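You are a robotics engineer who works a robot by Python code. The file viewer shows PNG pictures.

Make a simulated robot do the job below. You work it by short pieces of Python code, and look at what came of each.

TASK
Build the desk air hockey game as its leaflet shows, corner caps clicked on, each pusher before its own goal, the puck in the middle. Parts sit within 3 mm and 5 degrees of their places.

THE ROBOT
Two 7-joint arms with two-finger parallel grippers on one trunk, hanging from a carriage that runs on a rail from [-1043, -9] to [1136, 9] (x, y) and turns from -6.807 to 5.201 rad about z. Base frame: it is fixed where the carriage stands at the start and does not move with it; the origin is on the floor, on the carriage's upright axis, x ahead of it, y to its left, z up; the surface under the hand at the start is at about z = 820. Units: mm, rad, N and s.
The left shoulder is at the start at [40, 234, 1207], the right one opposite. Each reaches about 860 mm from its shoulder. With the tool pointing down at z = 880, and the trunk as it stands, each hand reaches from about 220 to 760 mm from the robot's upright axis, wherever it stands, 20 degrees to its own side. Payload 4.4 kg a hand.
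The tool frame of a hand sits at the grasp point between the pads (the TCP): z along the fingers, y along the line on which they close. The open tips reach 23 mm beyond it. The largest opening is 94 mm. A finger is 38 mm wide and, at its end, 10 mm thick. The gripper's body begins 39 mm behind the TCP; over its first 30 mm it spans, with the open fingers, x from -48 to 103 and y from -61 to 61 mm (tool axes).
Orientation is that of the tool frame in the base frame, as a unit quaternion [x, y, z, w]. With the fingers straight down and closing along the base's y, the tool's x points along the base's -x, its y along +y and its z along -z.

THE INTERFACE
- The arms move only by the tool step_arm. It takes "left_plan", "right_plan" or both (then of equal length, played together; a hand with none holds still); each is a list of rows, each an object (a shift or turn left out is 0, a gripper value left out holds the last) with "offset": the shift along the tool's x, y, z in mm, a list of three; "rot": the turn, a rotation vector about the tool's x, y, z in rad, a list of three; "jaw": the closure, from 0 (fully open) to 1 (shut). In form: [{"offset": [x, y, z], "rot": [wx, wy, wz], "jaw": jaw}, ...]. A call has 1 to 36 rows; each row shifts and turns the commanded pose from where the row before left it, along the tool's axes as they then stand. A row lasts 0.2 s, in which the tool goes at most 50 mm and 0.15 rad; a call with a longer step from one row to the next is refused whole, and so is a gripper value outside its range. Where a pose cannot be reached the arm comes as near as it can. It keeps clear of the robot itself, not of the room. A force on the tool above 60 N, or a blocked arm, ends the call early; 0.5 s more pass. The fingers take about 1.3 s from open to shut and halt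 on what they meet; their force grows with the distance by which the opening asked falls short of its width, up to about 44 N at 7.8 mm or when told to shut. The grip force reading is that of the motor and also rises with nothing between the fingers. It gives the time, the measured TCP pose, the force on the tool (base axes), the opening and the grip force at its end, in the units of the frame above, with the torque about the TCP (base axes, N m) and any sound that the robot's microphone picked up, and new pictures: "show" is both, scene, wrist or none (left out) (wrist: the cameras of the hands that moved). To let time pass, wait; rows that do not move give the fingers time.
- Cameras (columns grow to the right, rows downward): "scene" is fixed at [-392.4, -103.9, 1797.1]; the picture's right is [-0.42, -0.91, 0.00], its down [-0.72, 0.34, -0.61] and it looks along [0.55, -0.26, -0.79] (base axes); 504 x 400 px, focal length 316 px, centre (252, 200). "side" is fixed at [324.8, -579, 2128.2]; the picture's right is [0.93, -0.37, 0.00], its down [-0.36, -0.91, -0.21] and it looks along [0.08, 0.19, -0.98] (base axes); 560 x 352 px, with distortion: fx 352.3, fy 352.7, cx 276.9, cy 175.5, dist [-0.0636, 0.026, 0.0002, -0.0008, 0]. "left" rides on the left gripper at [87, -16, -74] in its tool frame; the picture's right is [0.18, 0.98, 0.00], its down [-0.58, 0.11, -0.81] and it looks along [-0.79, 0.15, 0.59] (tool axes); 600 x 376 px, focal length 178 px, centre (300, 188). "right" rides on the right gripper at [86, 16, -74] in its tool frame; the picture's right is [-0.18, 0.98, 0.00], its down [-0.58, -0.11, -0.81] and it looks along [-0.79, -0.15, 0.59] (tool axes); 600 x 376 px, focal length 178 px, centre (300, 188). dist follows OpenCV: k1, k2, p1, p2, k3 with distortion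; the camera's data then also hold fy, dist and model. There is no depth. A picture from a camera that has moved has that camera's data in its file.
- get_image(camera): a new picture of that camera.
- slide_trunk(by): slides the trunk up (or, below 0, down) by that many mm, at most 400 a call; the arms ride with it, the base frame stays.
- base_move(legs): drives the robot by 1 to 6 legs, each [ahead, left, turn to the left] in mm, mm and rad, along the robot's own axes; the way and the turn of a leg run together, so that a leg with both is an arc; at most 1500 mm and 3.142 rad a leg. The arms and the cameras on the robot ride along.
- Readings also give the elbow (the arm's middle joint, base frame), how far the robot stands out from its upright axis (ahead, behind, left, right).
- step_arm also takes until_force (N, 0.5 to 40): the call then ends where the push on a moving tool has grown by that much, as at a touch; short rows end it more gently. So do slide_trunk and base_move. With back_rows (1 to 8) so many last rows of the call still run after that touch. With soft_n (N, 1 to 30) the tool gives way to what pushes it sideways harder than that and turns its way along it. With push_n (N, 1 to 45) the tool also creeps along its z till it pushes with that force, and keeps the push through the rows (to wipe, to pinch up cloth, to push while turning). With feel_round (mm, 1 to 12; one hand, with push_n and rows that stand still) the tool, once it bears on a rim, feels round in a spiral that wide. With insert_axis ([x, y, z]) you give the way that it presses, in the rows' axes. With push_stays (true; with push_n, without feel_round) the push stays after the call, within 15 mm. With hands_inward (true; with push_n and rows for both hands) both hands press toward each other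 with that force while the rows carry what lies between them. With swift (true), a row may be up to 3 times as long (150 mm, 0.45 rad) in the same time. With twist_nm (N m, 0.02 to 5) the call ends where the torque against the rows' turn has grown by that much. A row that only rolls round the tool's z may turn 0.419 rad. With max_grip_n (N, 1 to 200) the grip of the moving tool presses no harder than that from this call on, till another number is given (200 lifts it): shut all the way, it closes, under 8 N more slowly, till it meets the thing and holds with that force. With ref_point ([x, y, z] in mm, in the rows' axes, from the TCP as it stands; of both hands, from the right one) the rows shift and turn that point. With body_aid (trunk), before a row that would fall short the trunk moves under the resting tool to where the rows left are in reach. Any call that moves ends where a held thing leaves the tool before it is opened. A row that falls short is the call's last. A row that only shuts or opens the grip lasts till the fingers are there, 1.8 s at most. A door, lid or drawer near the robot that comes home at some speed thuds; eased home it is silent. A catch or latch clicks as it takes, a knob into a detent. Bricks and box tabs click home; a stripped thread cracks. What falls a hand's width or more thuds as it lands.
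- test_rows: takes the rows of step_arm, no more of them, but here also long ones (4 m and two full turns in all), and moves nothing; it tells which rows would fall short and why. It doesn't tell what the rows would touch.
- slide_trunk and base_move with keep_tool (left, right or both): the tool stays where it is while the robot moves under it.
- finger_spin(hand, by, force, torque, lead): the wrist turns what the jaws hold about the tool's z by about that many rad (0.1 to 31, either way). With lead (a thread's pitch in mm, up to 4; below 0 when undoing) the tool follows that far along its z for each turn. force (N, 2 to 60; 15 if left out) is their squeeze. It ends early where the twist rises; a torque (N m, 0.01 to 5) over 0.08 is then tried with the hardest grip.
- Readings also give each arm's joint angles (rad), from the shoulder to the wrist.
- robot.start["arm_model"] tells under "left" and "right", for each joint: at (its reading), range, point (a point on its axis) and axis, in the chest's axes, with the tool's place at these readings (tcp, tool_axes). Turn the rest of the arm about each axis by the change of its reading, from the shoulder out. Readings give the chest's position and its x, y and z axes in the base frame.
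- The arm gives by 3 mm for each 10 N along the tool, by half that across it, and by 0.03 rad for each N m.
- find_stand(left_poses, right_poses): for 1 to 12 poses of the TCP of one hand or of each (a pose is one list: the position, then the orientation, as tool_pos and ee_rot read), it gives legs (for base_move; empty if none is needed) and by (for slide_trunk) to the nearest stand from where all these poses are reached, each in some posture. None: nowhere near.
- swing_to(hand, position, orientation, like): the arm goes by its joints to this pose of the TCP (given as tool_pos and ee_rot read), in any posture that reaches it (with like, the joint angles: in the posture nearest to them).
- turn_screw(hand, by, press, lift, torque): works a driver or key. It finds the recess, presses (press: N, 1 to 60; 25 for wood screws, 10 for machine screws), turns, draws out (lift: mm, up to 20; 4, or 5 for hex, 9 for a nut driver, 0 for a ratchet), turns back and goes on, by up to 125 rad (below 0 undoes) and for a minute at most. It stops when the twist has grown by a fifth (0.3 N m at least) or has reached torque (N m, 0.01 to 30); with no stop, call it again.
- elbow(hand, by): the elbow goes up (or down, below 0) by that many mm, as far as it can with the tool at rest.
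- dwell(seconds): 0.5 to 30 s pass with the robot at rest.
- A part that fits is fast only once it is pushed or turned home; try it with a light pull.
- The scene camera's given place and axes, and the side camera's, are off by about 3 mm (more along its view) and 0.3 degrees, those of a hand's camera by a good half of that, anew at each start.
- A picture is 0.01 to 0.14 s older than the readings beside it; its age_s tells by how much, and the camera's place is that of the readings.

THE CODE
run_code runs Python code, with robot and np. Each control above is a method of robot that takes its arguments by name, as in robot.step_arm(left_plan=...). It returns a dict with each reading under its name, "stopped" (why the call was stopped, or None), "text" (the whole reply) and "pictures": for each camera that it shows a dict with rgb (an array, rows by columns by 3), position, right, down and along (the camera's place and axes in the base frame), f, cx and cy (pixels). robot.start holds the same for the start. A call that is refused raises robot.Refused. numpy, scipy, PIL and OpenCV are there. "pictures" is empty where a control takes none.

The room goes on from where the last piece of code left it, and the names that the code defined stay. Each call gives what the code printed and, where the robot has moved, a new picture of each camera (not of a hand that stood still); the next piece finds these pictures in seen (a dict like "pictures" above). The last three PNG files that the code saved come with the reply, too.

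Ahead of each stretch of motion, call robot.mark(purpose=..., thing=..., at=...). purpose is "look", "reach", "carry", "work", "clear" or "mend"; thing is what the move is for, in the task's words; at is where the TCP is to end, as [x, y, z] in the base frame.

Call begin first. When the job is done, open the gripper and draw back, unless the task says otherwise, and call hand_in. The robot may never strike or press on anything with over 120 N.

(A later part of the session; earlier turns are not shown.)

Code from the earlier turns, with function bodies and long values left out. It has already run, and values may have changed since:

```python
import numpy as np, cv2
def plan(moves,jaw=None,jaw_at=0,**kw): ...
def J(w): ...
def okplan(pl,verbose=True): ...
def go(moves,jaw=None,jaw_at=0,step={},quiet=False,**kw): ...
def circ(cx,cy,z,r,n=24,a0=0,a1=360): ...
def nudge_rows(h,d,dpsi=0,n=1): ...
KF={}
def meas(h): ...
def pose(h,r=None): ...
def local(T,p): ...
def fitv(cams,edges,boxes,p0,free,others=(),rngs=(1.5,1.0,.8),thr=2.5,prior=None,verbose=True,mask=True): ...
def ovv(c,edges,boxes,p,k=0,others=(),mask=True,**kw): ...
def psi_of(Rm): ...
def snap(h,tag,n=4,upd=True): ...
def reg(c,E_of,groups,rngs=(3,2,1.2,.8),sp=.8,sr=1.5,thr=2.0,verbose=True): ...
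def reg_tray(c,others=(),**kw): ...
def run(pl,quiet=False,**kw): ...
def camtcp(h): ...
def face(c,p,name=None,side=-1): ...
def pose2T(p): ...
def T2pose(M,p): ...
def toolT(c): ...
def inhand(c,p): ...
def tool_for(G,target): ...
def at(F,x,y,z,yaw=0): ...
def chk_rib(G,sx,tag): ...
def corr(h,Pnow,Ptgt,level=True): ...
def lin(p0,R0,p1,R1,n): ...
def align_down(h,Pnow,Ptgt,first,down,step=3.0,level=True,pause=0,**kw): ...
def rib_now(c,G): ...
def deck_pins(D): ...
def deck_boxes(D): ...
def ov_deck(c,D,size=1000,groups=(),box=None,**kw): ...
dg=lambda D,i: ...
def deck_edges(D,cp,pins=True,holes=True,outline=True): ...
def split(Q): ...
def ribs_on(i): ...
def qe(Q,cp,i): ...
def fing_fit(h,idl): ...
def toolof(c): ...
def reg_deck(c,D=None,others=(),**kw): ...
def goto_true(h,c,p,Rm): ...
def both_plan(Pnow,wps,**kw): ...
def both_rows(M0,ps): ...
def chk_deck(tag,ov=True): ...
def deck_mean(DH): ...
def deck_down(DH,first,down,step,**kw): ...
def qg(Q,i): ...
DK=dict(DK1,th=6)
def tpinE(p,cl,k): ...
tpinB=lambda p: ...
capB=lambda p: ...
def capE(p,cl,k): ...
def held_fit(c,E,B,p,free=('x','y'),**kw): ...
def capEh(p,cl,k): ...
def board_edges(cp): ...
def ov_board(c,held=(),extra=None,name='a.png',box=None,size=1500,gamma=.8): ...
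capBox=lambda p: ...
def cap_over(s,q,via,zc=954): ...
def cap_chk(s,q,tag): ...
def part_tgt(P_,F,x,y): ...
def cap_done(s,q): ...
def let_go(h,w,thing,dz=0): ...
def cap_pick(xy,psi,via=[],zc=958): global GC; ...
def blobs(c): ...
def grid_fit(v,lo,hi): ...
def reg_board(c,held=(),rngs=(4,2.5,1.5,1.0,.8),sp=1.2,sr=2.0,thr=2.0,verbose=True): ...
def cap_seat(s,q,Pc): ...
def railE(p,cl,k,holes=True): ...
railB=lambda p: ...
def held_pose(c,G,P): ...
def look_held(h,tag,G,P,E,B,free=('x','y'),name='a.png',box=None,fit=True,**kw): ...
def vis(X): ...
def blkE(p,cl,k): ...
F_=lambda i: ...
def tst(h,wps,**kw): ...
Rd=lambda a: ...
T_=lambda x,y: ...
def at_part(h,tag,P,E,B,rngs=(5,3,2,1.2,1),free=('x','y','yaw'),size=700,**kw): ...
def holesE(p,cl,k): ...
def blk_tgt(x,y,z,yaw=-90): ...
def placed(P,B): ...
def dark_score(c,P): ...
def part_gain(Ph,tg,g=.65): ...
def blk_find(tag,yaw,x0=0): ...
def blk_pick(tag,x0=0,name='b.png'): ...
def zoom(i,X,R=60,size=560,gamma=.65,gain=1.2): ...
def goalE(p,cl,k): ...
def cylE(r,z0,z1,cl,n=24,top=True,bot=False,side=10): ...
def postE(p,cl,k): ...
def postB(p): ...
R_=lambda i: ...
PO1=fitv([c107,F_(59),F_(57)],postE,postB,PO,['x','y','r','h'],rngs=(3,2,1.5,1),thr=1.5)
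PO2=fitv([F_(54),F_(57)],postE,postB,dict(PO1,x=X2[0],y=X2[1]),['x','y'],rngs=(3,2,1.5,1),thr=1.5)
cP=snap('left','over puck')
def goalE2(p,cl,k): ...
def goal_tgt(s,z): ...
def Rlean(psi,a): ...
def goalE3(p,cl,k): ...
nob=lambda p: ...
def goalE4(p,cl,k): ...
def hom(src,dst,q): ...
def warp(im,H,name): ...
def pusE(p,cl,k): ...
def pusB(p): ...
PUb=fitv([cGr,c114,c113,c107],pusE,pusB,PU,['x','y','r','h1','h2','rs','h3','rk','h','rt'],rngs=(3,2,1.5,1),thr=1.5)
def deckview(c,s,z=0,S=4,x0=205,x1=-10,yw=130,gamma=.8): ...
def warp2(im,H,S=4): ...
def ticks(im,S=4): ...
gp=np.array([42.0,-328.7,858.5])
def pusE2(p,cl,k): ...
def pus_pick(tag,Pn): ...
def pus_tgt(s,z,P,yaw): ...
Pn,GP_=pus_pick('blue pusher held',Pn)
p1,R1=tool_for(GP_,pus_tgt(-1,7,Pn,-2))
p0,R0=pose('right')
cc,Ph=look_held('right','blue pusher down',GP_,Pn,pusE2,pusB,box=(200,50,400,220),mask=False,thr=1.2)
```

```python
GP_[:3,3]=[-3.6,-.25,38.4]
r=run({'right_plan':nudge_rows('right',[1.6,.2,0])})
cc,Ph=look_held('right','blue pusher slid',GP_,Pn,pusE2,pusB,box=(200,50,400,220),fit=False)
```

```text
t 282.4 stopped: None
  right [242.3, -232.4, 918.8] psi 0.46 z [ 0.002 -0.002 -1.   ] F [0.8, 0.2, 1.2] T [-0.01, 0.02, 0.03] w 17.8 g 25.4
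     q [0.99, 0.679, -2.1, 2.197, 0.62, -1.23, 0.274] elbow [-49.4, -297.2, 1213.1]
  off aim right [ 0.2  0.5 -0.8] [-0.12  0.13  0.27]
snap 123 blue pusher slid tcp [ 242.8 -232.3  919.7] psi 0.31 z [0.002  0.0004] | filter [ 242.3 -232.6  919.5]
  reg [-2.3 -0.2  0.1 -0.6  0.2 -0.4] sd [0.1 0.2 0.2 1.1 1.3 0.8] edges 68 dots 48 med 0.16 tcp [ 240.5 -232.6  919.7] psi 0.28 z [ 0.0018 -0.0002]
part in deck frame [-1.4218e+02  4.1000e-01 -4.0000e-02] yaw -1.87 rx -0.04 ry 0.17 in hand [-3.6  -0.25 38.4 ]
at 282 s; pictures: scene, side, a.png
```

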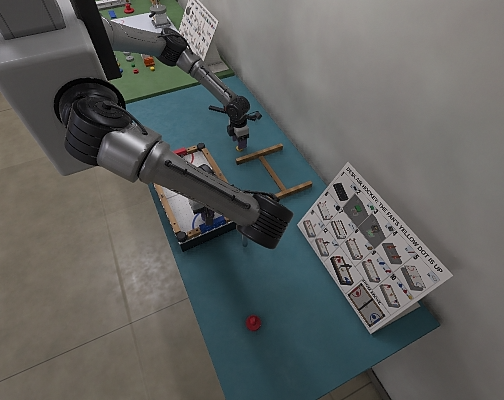

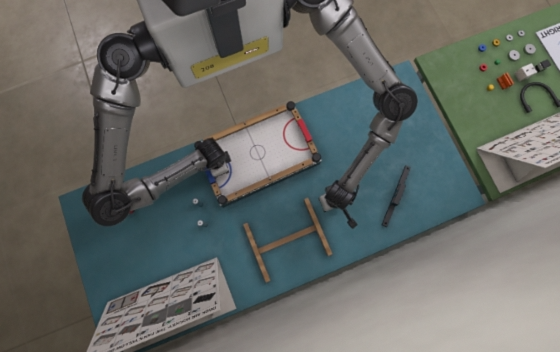

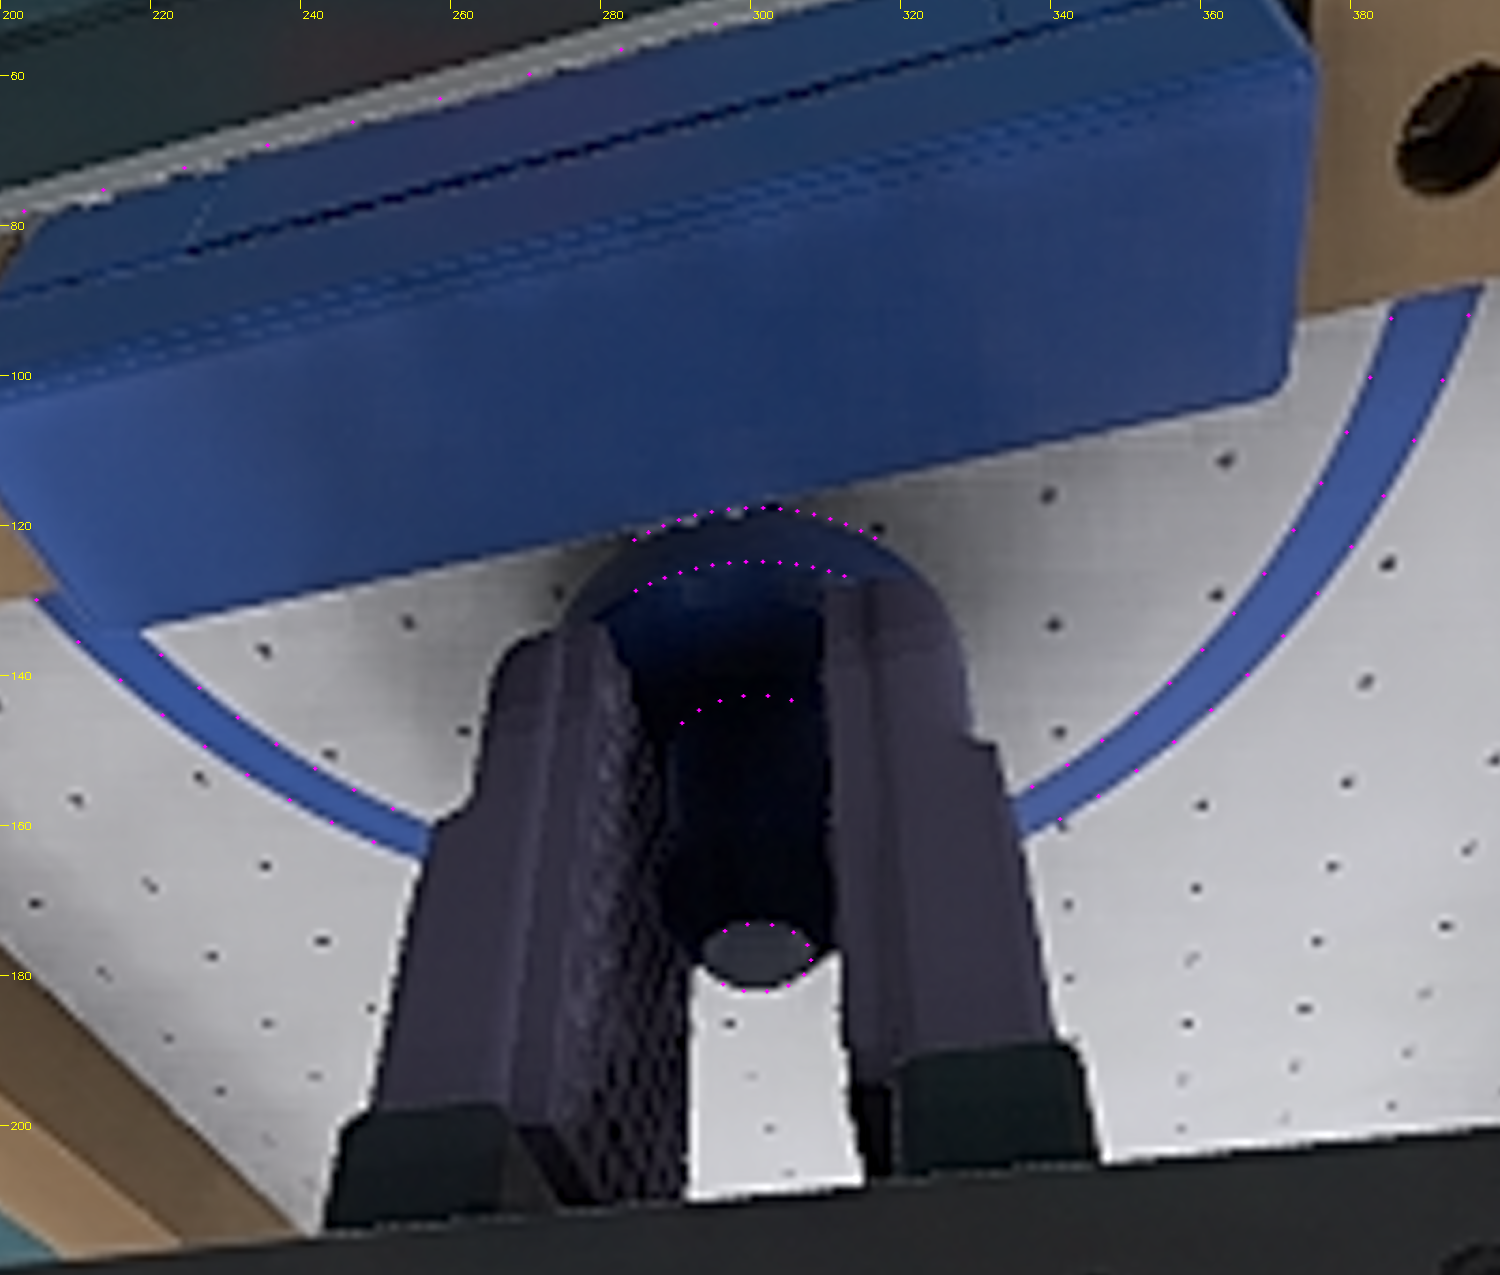

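```python
PUr=fitv([F_(71),F_(70),F_(75)],pusE,pusB,dict(PUb,x=-133,y=-230.5),['x','y'],rngs=(6,4,3,2,1.5),thr=1.5)
assert np.hypot(PUr['x']+133,PUr['y']+230.5)<5
placed(pus_tgt(-1,0,PUb,0),pusB)
let_go('right',38,'blue pusher')
p0,R0=pose('right');gp=np.array([PUr['x'],PUr['y'],858.5])
robot.mark(purpose='reach',thing='red pusher',at=gp.round(1).tolist())
r=go({'right':[(p0+[0,0,48],None),((100,-228,965),None),(gp+[8,0,65],None),(gp,None)]},blend=22)
c,Pn,G=at_part('right','at red pusher',PUr,pusE,pusB,rngs=(5,3,2,1.2,1),free=('x','y'),thr=1.5)
```

```text
{'x': -136.08, 'y': -228.99, 'z': 820.0, 'yaw': 0.0, 'r': 21.52, 'h1': 8.3, 'h2': 11.6, 'rs': 9.32, 'h3': 30.7, 'rk': 9.92, 'h': 36.2, 'rt': 4.8} n [82, 59, 73] med 0.40
t 286.2 stopped: None
  right [-137.3, -228.2, 860.9] psi 0.46 z [ 0.002  0.002 -1.   ] F [0.4, 0.4, -1.2] T [0.01, 0.02, 0.0] w 37.5 g 0.1
     q [0.915, 1.379, -2.117, 1.698, 1.005, -0.447, -0.831] elbow [-203.4, -119.5, 1324.1]
  off aim right [-1.2  0.8  2.4] [0.1  0.11 0.24]
snap 124 at red pusher tcp [-137.8 -229.7  861.6] psi 0.37 z [ 0.0024 -0.0002] | filter [-136.8 -229.1  860. ]
{'x': -136.2, 'y': -229.98, 'z': 820.0, 'yaw': 0.0, 'r': 21.52, 'h1': 8.3, 'h2': 11.6, 'rs': 9.32, 'h3': 30.7, 'rk': 9.92, 'h': 36.2, 'rt': 4.8} n [70] med 0.26
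  in hand [-1.49 -0.26 41.62] rx -179.99 ry -0.14 yaw -179.63
at 286 s; pictures: scene, right, side, a.png
```

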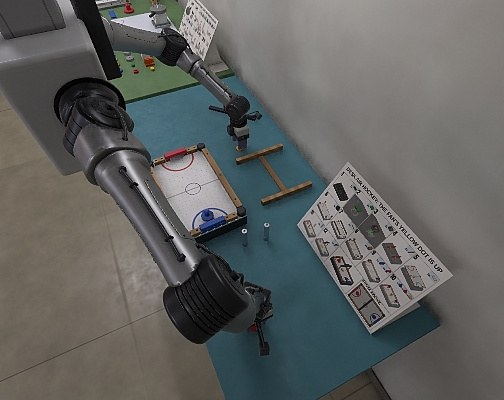

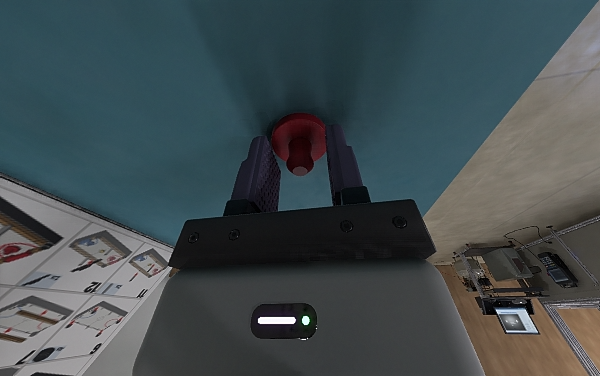

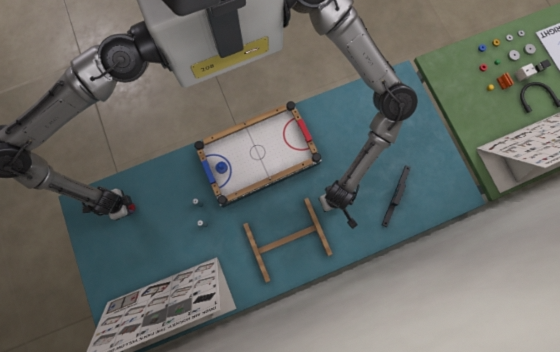

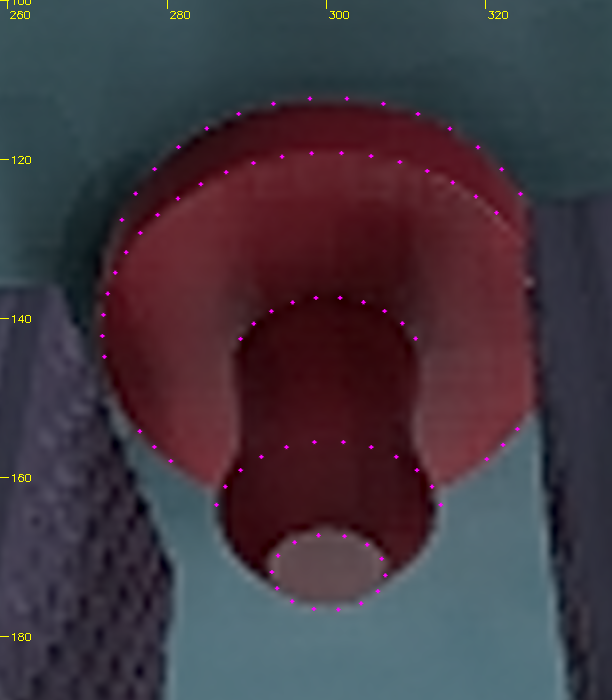

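```python
Pn,GP_=pus_pick('red pusher held',Pn)
p1,R1=tool_for(GP_,pus_tgt(1,7,Pn,-2));p0,R0=pose('right');print(p1,psi_of(R1))
robot.mark(purpose='carry',thing='red pusher',at=(p1-[0,0,7]).round(1).tolist())
r=go({'right':[(p0+[5,0,60],None),((110,-228,982),None),((330,-226,982),R1),(p1+[-8,0,26],R1),(p1,R1)]},blend=25)
cc,Ph=look_held('right','red pusher over place',GP_,Pn,pusE2,pusB,box=(200,50,400,220),mask=False,thr=1.2)
```

```text
w 17.6 g 21.8 None
snap 125 red pusher held tcp [-137.4 -229.3  861.6] psi 0.38 z [ 0.0019 -0.0002] | filter [-137.  -229.   860.5]
{'x': -136.7, 'y': -229.27, 'z': 820.0, 'yaw': 0.0, 'r': 21.52, 'h1': 8.3, 'h2': 11.6, 'rs': 9.32, 'h3': 30.7, 'rk': 9.92, 'h': 36.2, 'rt': 4.8, 'rx': 0.0, 'ry': 0.0} n [52] med 0.33
in hand [-6.400e-01  4.000e-02  4.158e+01]
[ 527.37350237 -221.61943949  929.97257126] 0.726365844128337
t 291.9 stopped: None
  right [528.5, -223.6, 927.1] psi 0.92 z [ 0.006 -0.004 -1.   ] F [0.2, -0.1, 0.5] T [0.03, 0.0, 0.01] w 17.5 g 25.8
     q [0.794, -0.049, -1.815, 1.689, 0.771, -1.51, 0.3] elbow [211.6, -301.8, 1126.0]
  off aim right [ 1.1 -2.  -2.9] [-0.22 -0.24  0.19]
snap 126 red pusher over place tcp [ 528.6 -222.9  928.3] psi 0.79 z [ 0.0067 -0.0038] | filter [ 528.1 -222.6  928.6]
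  reg [-1.8 -0.5 -1.   0.   0.7  0.6] sd [0.2 0.1 0.1 0.9 1.4 0.4] edges 80 dots 61 med 0.12 tcp [ 526.8 -223.4  927.2] psi 0.83 z [ 0.006  -0.0037]
{'x': 527.83, 'y': -223.51, 'z': 885.61, 'yaw': 0.45, 'r': 21.52, 'h1': 8.3, 'h2': 11.6, 'rs': 9.32, 'h3': 30.7, 'rk': 9.92, 'h': 36.2, 'rt': 4.8, 'rx': -0.2, 'ry': -0.23} n [52] med 0.26
part in deck frame [141.65  -1.91   4.22] yaw -1.90 rx -0.20 ry -0.23 in hand [-7.800e-01 -1.000e-02  4.158e+01]
at 292 s; pictures: scene, right, side, b.png, a.png
```

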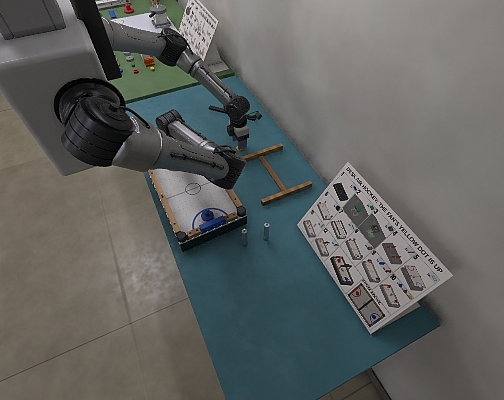

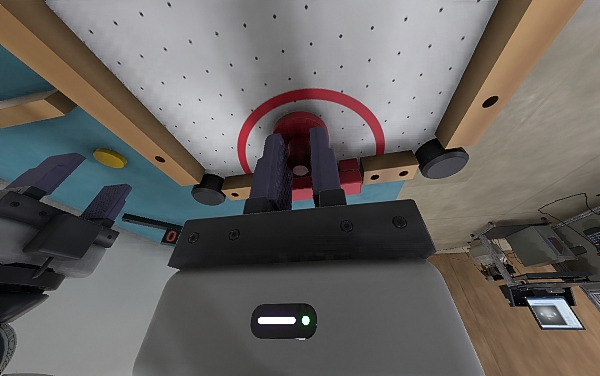

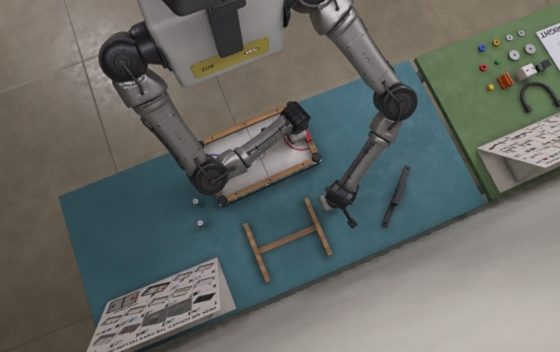

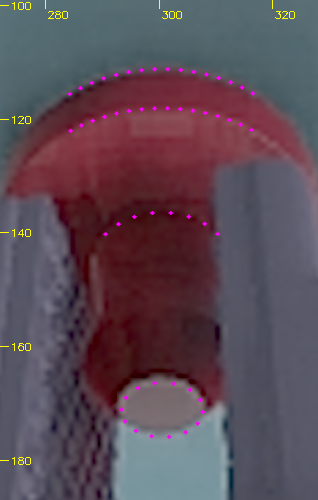

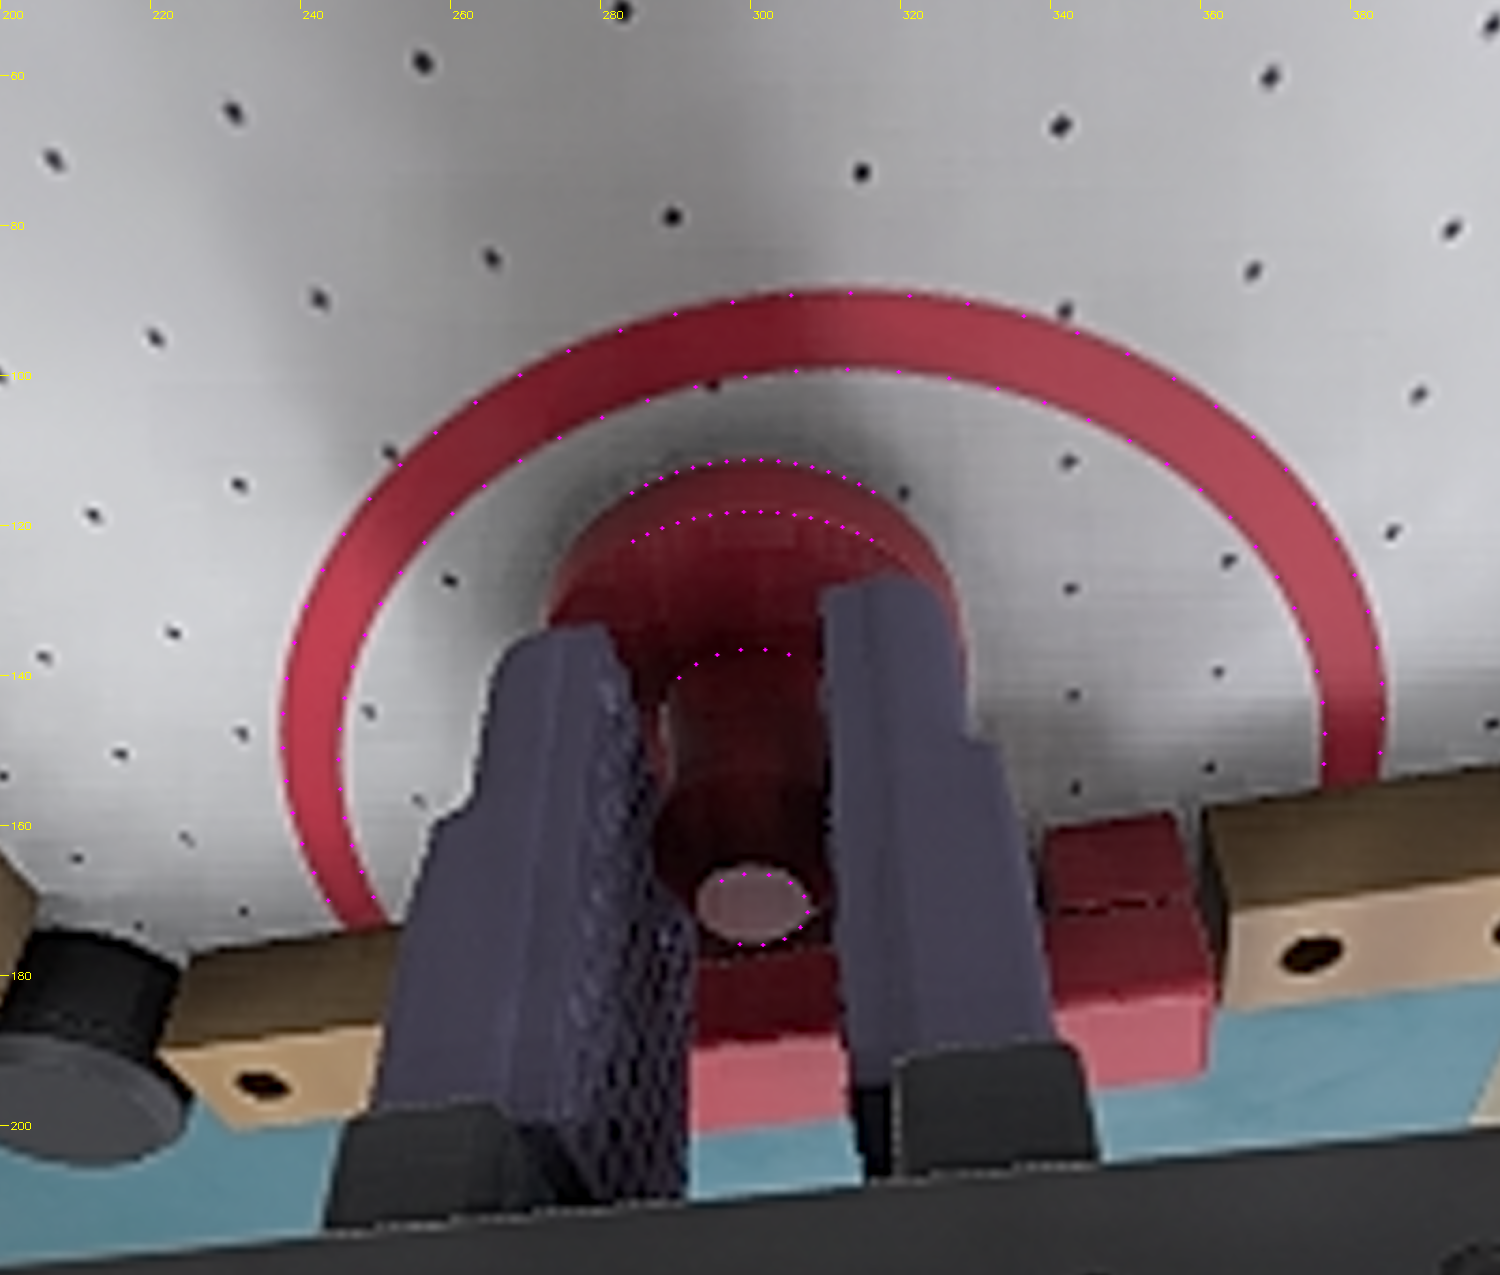

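```python
r=align_down('right',Ph,part_gain(Ph,pus_tgt(1,0,Pn,-1.9),.75),0.5,8,step=2.7,level=False,until_force=2)
cc,Ph=look_held('right','red pusher down',GP_,Pn,pusE2,pusB,box=(200,50,400,220),mask=False,thr=1.2)
def on_deck(cc,P,E,B,**kw):
    Q=fitv([cc],E,B,dict(P,z=DK['z'],rx=0,ry=0),['x','y'],verbose=False,**kw);print('on deck at',local(DK,[Q['x'],Q['y'],Q['z']]).round(2));return Q
Q=on_deck(cc,Ph,pusE2,nob,rngs=(2,1.5,1),mask=False,thr=1.2)
```

```text
shift [ 0.2   1.44 -0.5 ] turn [-0.  0.  0.]
t 293.3 stopped: stopped in row 4 (right hand): the force on the tool changed by as much as was asked; the commanded pose now lies on the row's line, as far along as the tool got
  right [527.5, -221.6, 923.4] psi 0.92 z [ 0.006 -0.004 -1.   ] F [-0.4, 0.1, -0.6] T [0.01, 0.02, 0.0] w 17.5 g 26.0
     q [0.787, -0.047, -1.819, 1.682, 0.766, -1.504, 0.298] elbow [211.6, -299.8, 1126.0]
snap 127 red pusher down tcp [ 528.1 -221.9  924.9] psi 0.90 z [ 0.0068 -0.0036] | filter [ 527.9 -221.8  924.3]
  reg [-1.5 -0.5 -1.3 -0.2  0.7 -1.4] sd [0.2 0.1 0.1 0.9 1.3 0.4] edges 80 dots 62 med 0.12 tcp [ 526.5 -222.5  923.5] psi 0.82 z [ 0.0061 -0.0037]
{'x': 527.46, 'y': -222.61, 'z': 881.93, 'yaw': 0.44, 'r': 21.52, 'h1': 8.3, 'h2': 11.6, 'rs': 9.32, 'h3': 30.7, 'rk': 9.92, 'h': 36.2, 'rt': 4.8, 'rx': -0.2, 'ry': -0.24} n [52] med 0.27
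part in deck frame [141.32  -1.     0.54] yaw -1.91 rx -0.20 ry -0.24 in hand [-0.66 -0.   41.58]
on deck at [141.59  -1.01   0.  ]
at 293 s; pictures: scene, right, side, a.png
```

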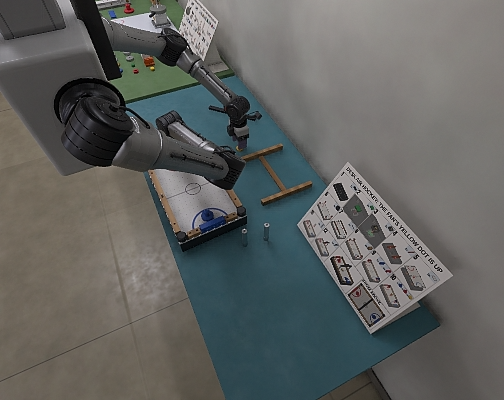

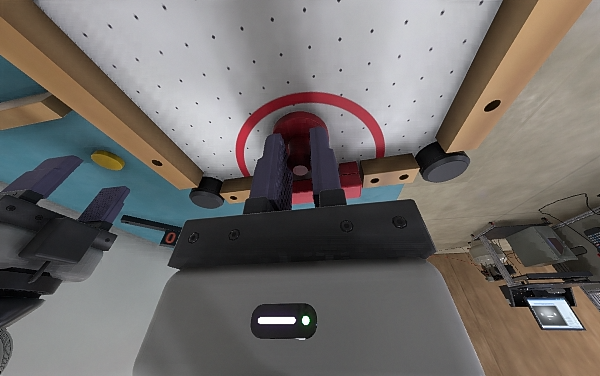

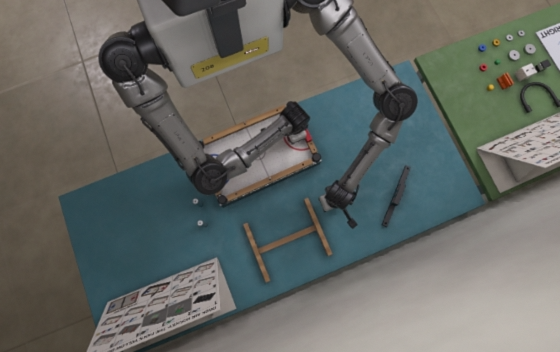

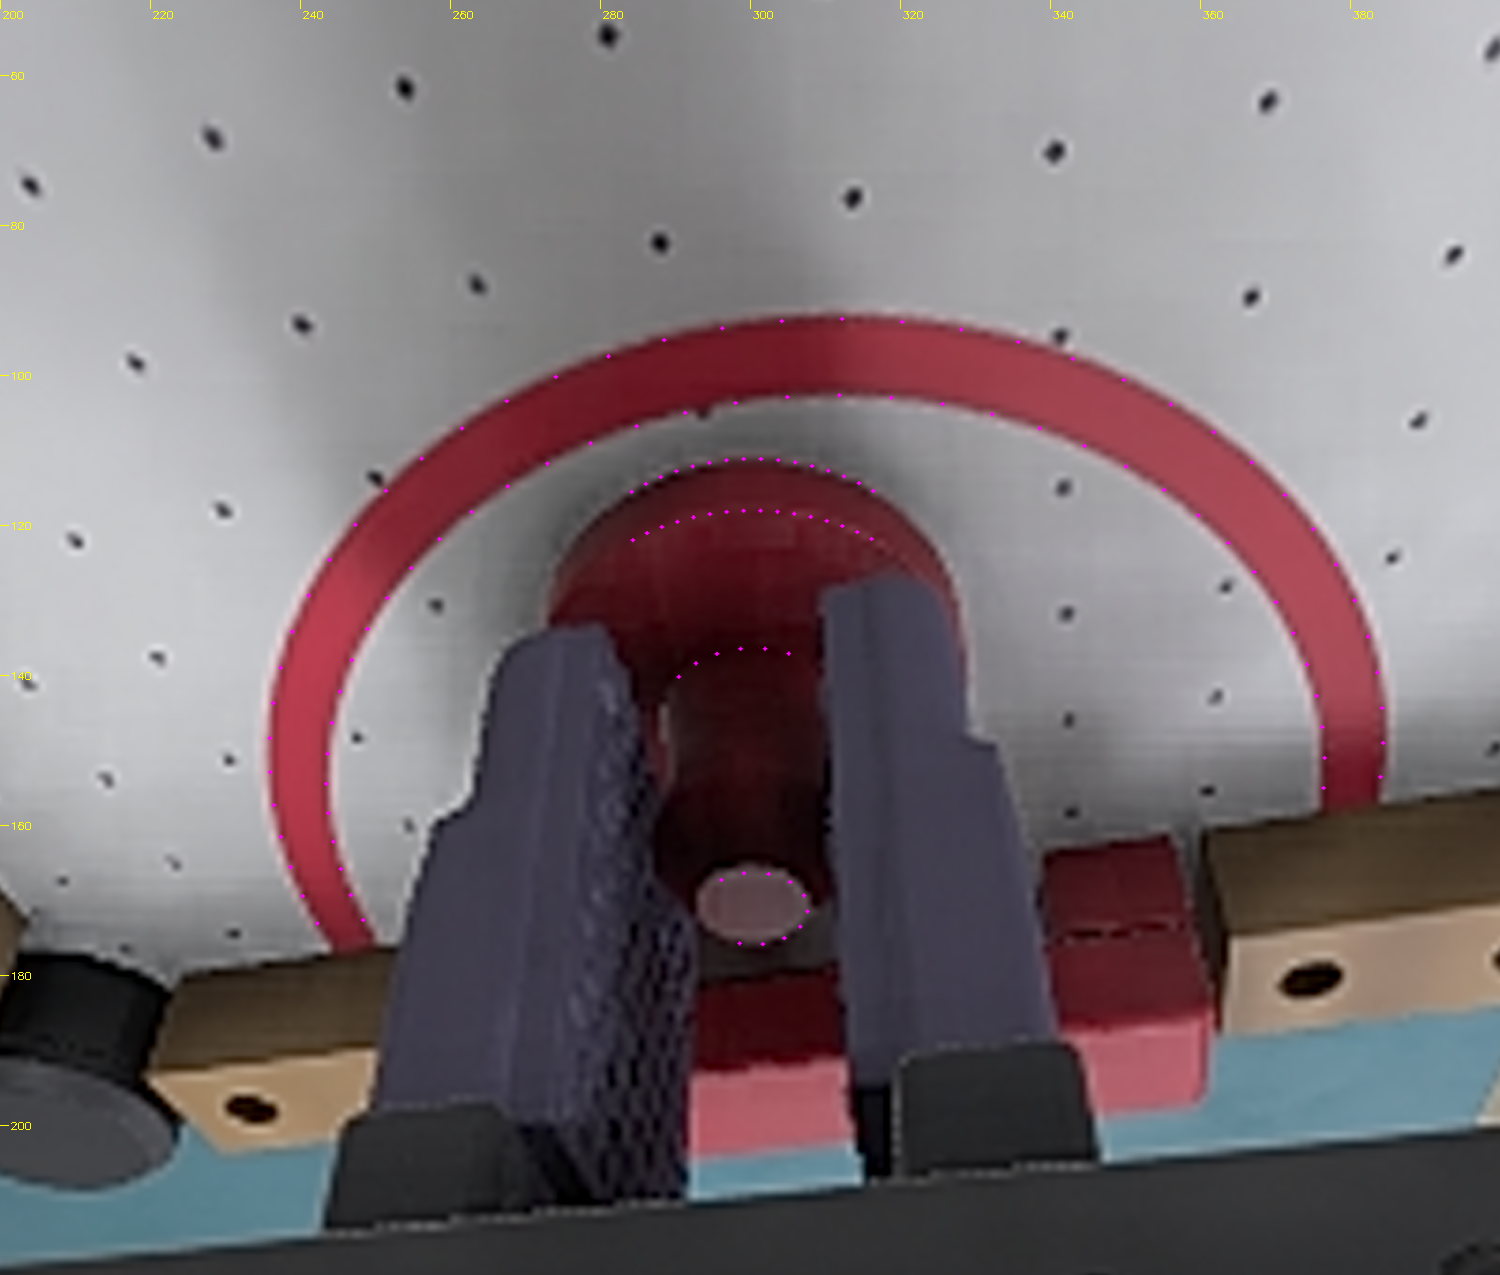

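```python
placed(pus_tgt(1,0,PUb,0),pusB)
let_go('right',38,'red pusher')
def pukE(p,cl,k):
    a=np.degrees(np.arctan2(cl[1],cl[0]));return np.vstack([circ(0,0,0,p['r'],14,a-60,a+69),circ(0,0,p['h'],p['r']-.2,36,a,a+360)])
pukB=lambda p:[]
PK=fitv([cP],pukE,pukB,dict(x=566.7,y=-494.3,z=819.3,yaw=0,r=16,h=6),['x','y','r','h'],rngs=(2,1.5,1),thr=1.5)
p0,R0=pose('right');gp=np.array([PO1['x'],PO1['y'],887.5]);pl0,Rl0=pose('left');pk=np.array([PK['x']+.3,PK['y'],849])
robot.mark(purpose='reach',thing='post and puck',at=gp.round(1).tolist())
pl=plan({'right':[(p0+[0,0,50],None),((300,-270,975),None),(gp+[6,3,85],Rd(0)),(gp,None)],'left':[(pk,None)]},jaw={'right':J(42),'left':J(44)},jaw_at=4,blend=22)
assert okplan(pl);r=run(pl)
PO1.update(z=819.3,h=89.7);PO2.update(z=819.3,h=89.7)
c,Pn,G=at_part('right','at post 1',PO1,postE,postB,rngs=(6,4,3,2,1.2),free=('x','y'),thr=1.2)
cP2=snap('left','at puck');PK2=fitv([cP2],pukE,pukB,PK,['x','y'],rngs=(4,3,2,1.5,1),thr=1.5);print(inhand(cP2,PK2)[:3,3].round(2))
ovv(cP2,pukE,pukB,PK2,name='b.png',size=600)
```

```text
{'x': 566.65, 'y': -494.93, 'z': 819.3, 'yaw': 0.0, 'r': 16.24, 'h': 6.46} n [50] med 0.08
t 297.3 stopped: None
  right [118.6, -318.1, 890.9] psi -0.00 z [ 0.     0.002 -1.   ] F [-0.8, -1.0, -0.2] T [-0.02, -0.01, -0.02] w 41.7 g 0.1
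     q [0.899, 0.976, -1.862, 1.967, 0.787, -1.014, -0.257] elbow [-129.9, -228.9, 1242.6]
  left [569.2, -494.8, 848.2] psi 90.00 z [ 0.     0.006 -1.   ] F [0.4, -0.5, 0.4] T [-0.03, 0.01, 0.0] w 43.6 g 0.0
     q [1.002, 0.447, -1.801, 1.248, 1.169, -0.99, -2.182] elbow [766.3, -317.6, 1198.6]
  off aim right [-0.  -0.5  3.4] [ 0.12 -0.   -0.  ]
  off aim left [ 2.3  0.1 -0.8] [ 0.28  0.02 -0.  ]
snap 128 at post 1 tcp [ 117.6 -316.8  889.8] psi -0.13 z [-0.0002  0.0021] | filter [ 118.3 -317.4  889.1]
{'x': 118.39, 'y': -317.67, 'z': 819.3, 'yaw': 0.0, 'r': 8.98, 'h': 89.7, 'ph': 10.0} n [55] med 0.18
  in hand [-0.83 -1.02 70.45] rx 179.88 ry 0.01 yaw 179.87
snap 129 at puck tcp [ 565.4 -494.4  849.2] psi 90.11 z [0.0003 0.0033] | filter [ 566.9 -494.8  848.9]
{'x': 566.47, 'y': -495.21, 'z': 819.3, 'yaw': 0.0, 'r': 16.24, 'h': 6.46} n [50] med 0.13
[ 0.92 -1.06 29.91]
at 297 s; pictures: scene, right, left, side, a.png, b.png
```

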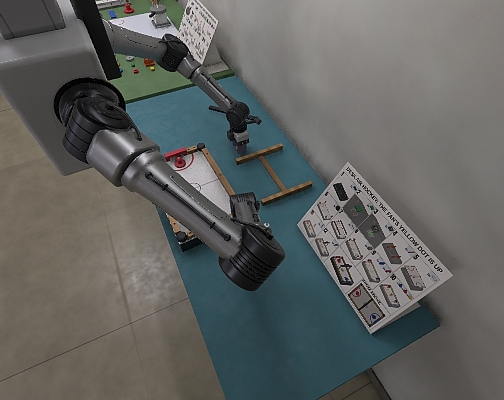

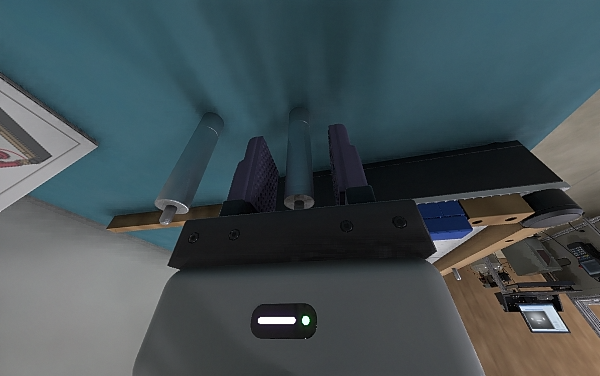

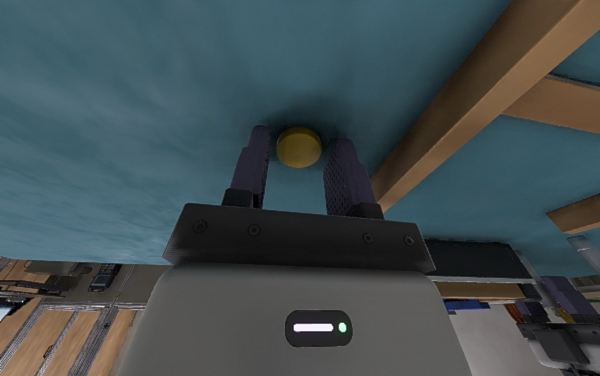

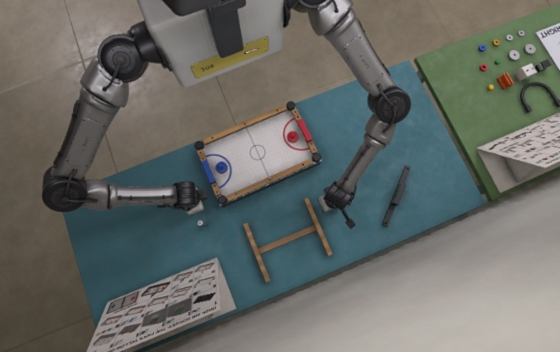

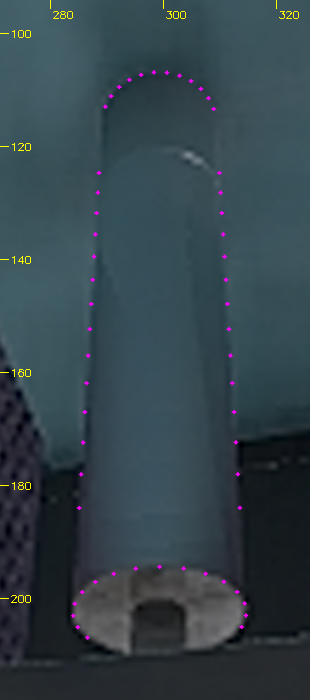

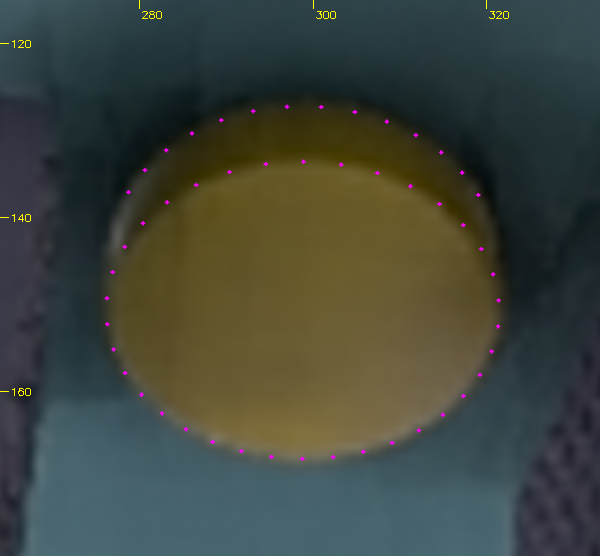

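```python
robot.mark(purpose='reach',thing='puck',at=[566.5,-495,843.5])
p0,R0=pose('left')
r=run({'left_plan':nudge_rows('left',[.7,-.4,-9],0,4)+nudge_rows('left',[0,0,1.0])},until_force=2,back_rows=1)
c=snap('left','tips down');print(inhand(c,PK2)[:3,3].round(2))
r=run({'left_plan':[{'jaw':1.0}]},max_grip_n=20)
c=snap('left','puck held');G=inhand(c,PK2);G[1,3]=.05
def pukE2(p,cl,k):
    a=np.degrees(np.arctan2(cl[1],cl[0]));return np.vstack([circ(0,0,0,p['r'],14,a-45,a+52),circ(0,0,p['h'],p['r']-.2,14,a-45,a+52),circ(0,0,p['h'],p['r']-.2,14,a+140,a+226)])
Pn=fitv([c],pukE2,pukB,held_pose(c,G,PK2),['x','y'],rngs=(3,2,1.5,1),thr=1.5,mask=False);GK=inhand(c,Pn);print(GK[:3,3].round(2))
ovv(c,pukE2,pukB,Pn,name='a.png',size=700,mask=False,pad=25)
```

```text
t 299.2 stopped: None
  left [568.4, -492.8, 845.7] psi 90.16 z [-0.     0.006 -1.   ] F [-0.1, 0.0, -0.5] T [-0.01, 0.01, -0.04] w 43.6 g 0.0
     q [0.993, 0.442, -1.799, 1.232, 1.168, -0.983, -2.187] elbow [767.0, -318.2, 1197.6]
  > a touch in row 4; it went on from row 5
  off aim left [0.8 2.4 4.8] [0.24 0.02 0.15]
snap 130 tips down tcp [ 565.8 -494.6  845.8] psi 90.18 z [0.0016 0.0043] | filter [ 567.4 -494.8  842.3]
[ 0.68 -0.64 26.47]
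t 300.8 stopped: None
  left [568.5, -492.8, 845.7] psi 90.16 z [-0.     0.006 -1.   ] F [-1.0, 0.1, -0.2] T [-0.02, -0.01, -0.03] w 30.1 g 17.0
     q [0.993, 0.442, -1.799, 1.232, 1.168, -0.983, -2.189] elbow [767.0, -318.2, 1197.6]
  >> left_mean force [0.13, -0.03, 0.0]
  >> right_mean force [0.11, 0.1, -0.12]
  off aim left [1.1 2.  3.4] [0.22 0.04 0.13]
snap 131 puck held tcp [ 566.  -494.6  845.8] psi 90.19 z [0.0017 0.0043] | filter [ 567.3 -494.6  843.1]
{'x': 565.25, 'y': -494.74, 'z': 819.3, 'yaw': 0.0, 'r': 16.24, 'h': 6.46, 'rx': 0.0, 'ry': 0.0} n [42] med 0.22
[ 0.21  0.77 26.47]
at 301 s; pictures: scene, left, side, a.png
```

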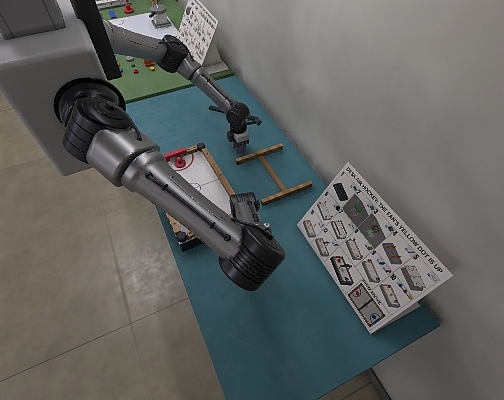

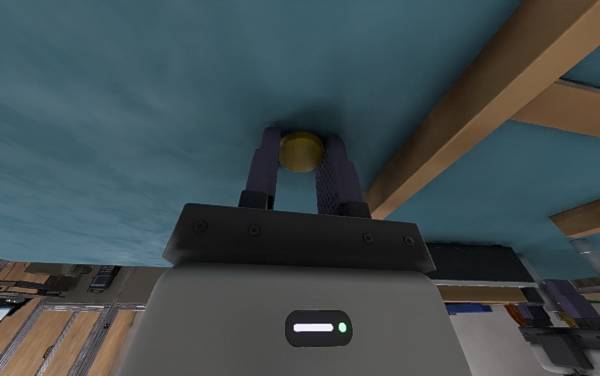

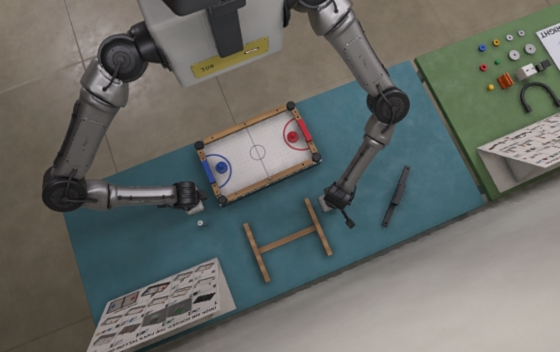

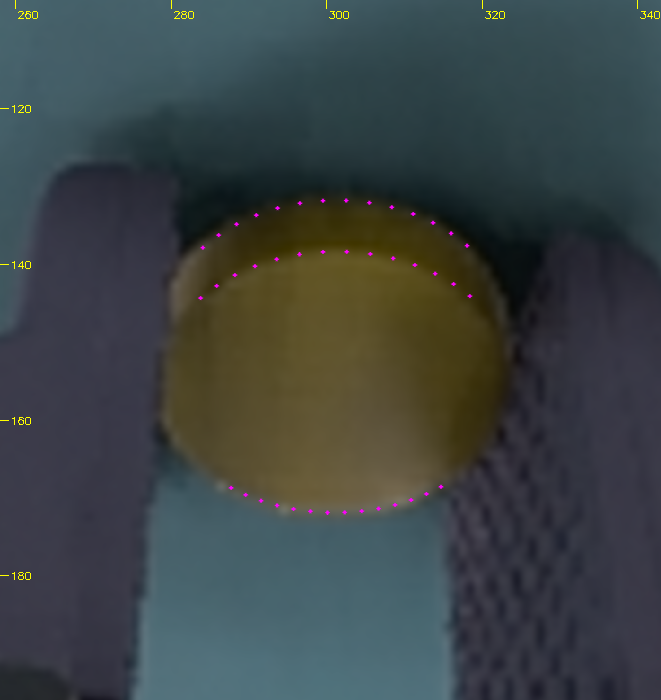

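```python
tp,tR=toolof(c);KF['left']=[(tp+meas('left')[0])/2,tR,np.diag([1.0]*3+[.003**2]*3)]
def puk_tgt(z,P): return dict(P,**at(DK,0,0,z,-2.35),rx=0,ry=0)
p1,R1=tool_for(GK,puk_tgt(7,Pn));p0,R0=pose('left');print(p1,psi_of(R1))
robot.mark(purpose='carry',thing='puck',at=(p1-[0,0,7]).round(1).tolist())
r=go({'left':[(p0+[0,0,50],None),((520,-420,955),None),((420,-275,955),R1),(p1+[0,0,18],R1),(p1,R1)]},blend=22,acc=(.15,.4,.75))
cc,Ph=look_held('left','puck over centre',GK,Pn,pukE2,pukB,box=(200,50,400,220),mask=False,thr=1.5,rngs=(3,2,1.2))
```

```text
[ 386.93982688 -227.30662728  914.87000407] 90.1914758273032
t 303.7 stopped: None
  left [389.4, -226.4, 912.3] psi 90.16 z [-0.     0.006 -1.   ] F [0.4, 0.2, 0.6] T [0.03, -0.02, 0.01] w 30.1 g 17.0
     q [0.859, 0.257, -1.927, 1.953, 0.724, -1.419, -1.269] elbow [700.8, -301.6, 1147.3]
  off aim left [ 2.5  0.9 -2.6] [ 0.08  0.1  -0.03]
snap 132 puck over centre tcp [ 388.3 -228.7  911.9] psi 90.10 z [0.0016 0.0043] | filter [ 388.3 -227.6  912.8]
  reg [ 0.9  0.4  0.9  0.  -0.5 -0.5] sd [0.1 0.1 0.1 0.6 0.3 0.2] edges 139 dots 134 med 0.09 tcp [ 389.3 -228.3  912.8] psi 90.07 z [0.002  0.0043]
{'x': 388.42, 'y': -228.48, 'z': 886.31, 'yaw': -0.12, 'r': 16.24, 'h': 6.46, 'rx': 0.0, 'ry': -0.02} n [39] med 0.37
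part in deck frame [ 2.15 -1.16  4.92] yaw -2.47 rx 0.00 ry -0.02 in hand [ 0.31  0.93 26.47]
at 304 s; pictures: scene, left, side, a.png
```

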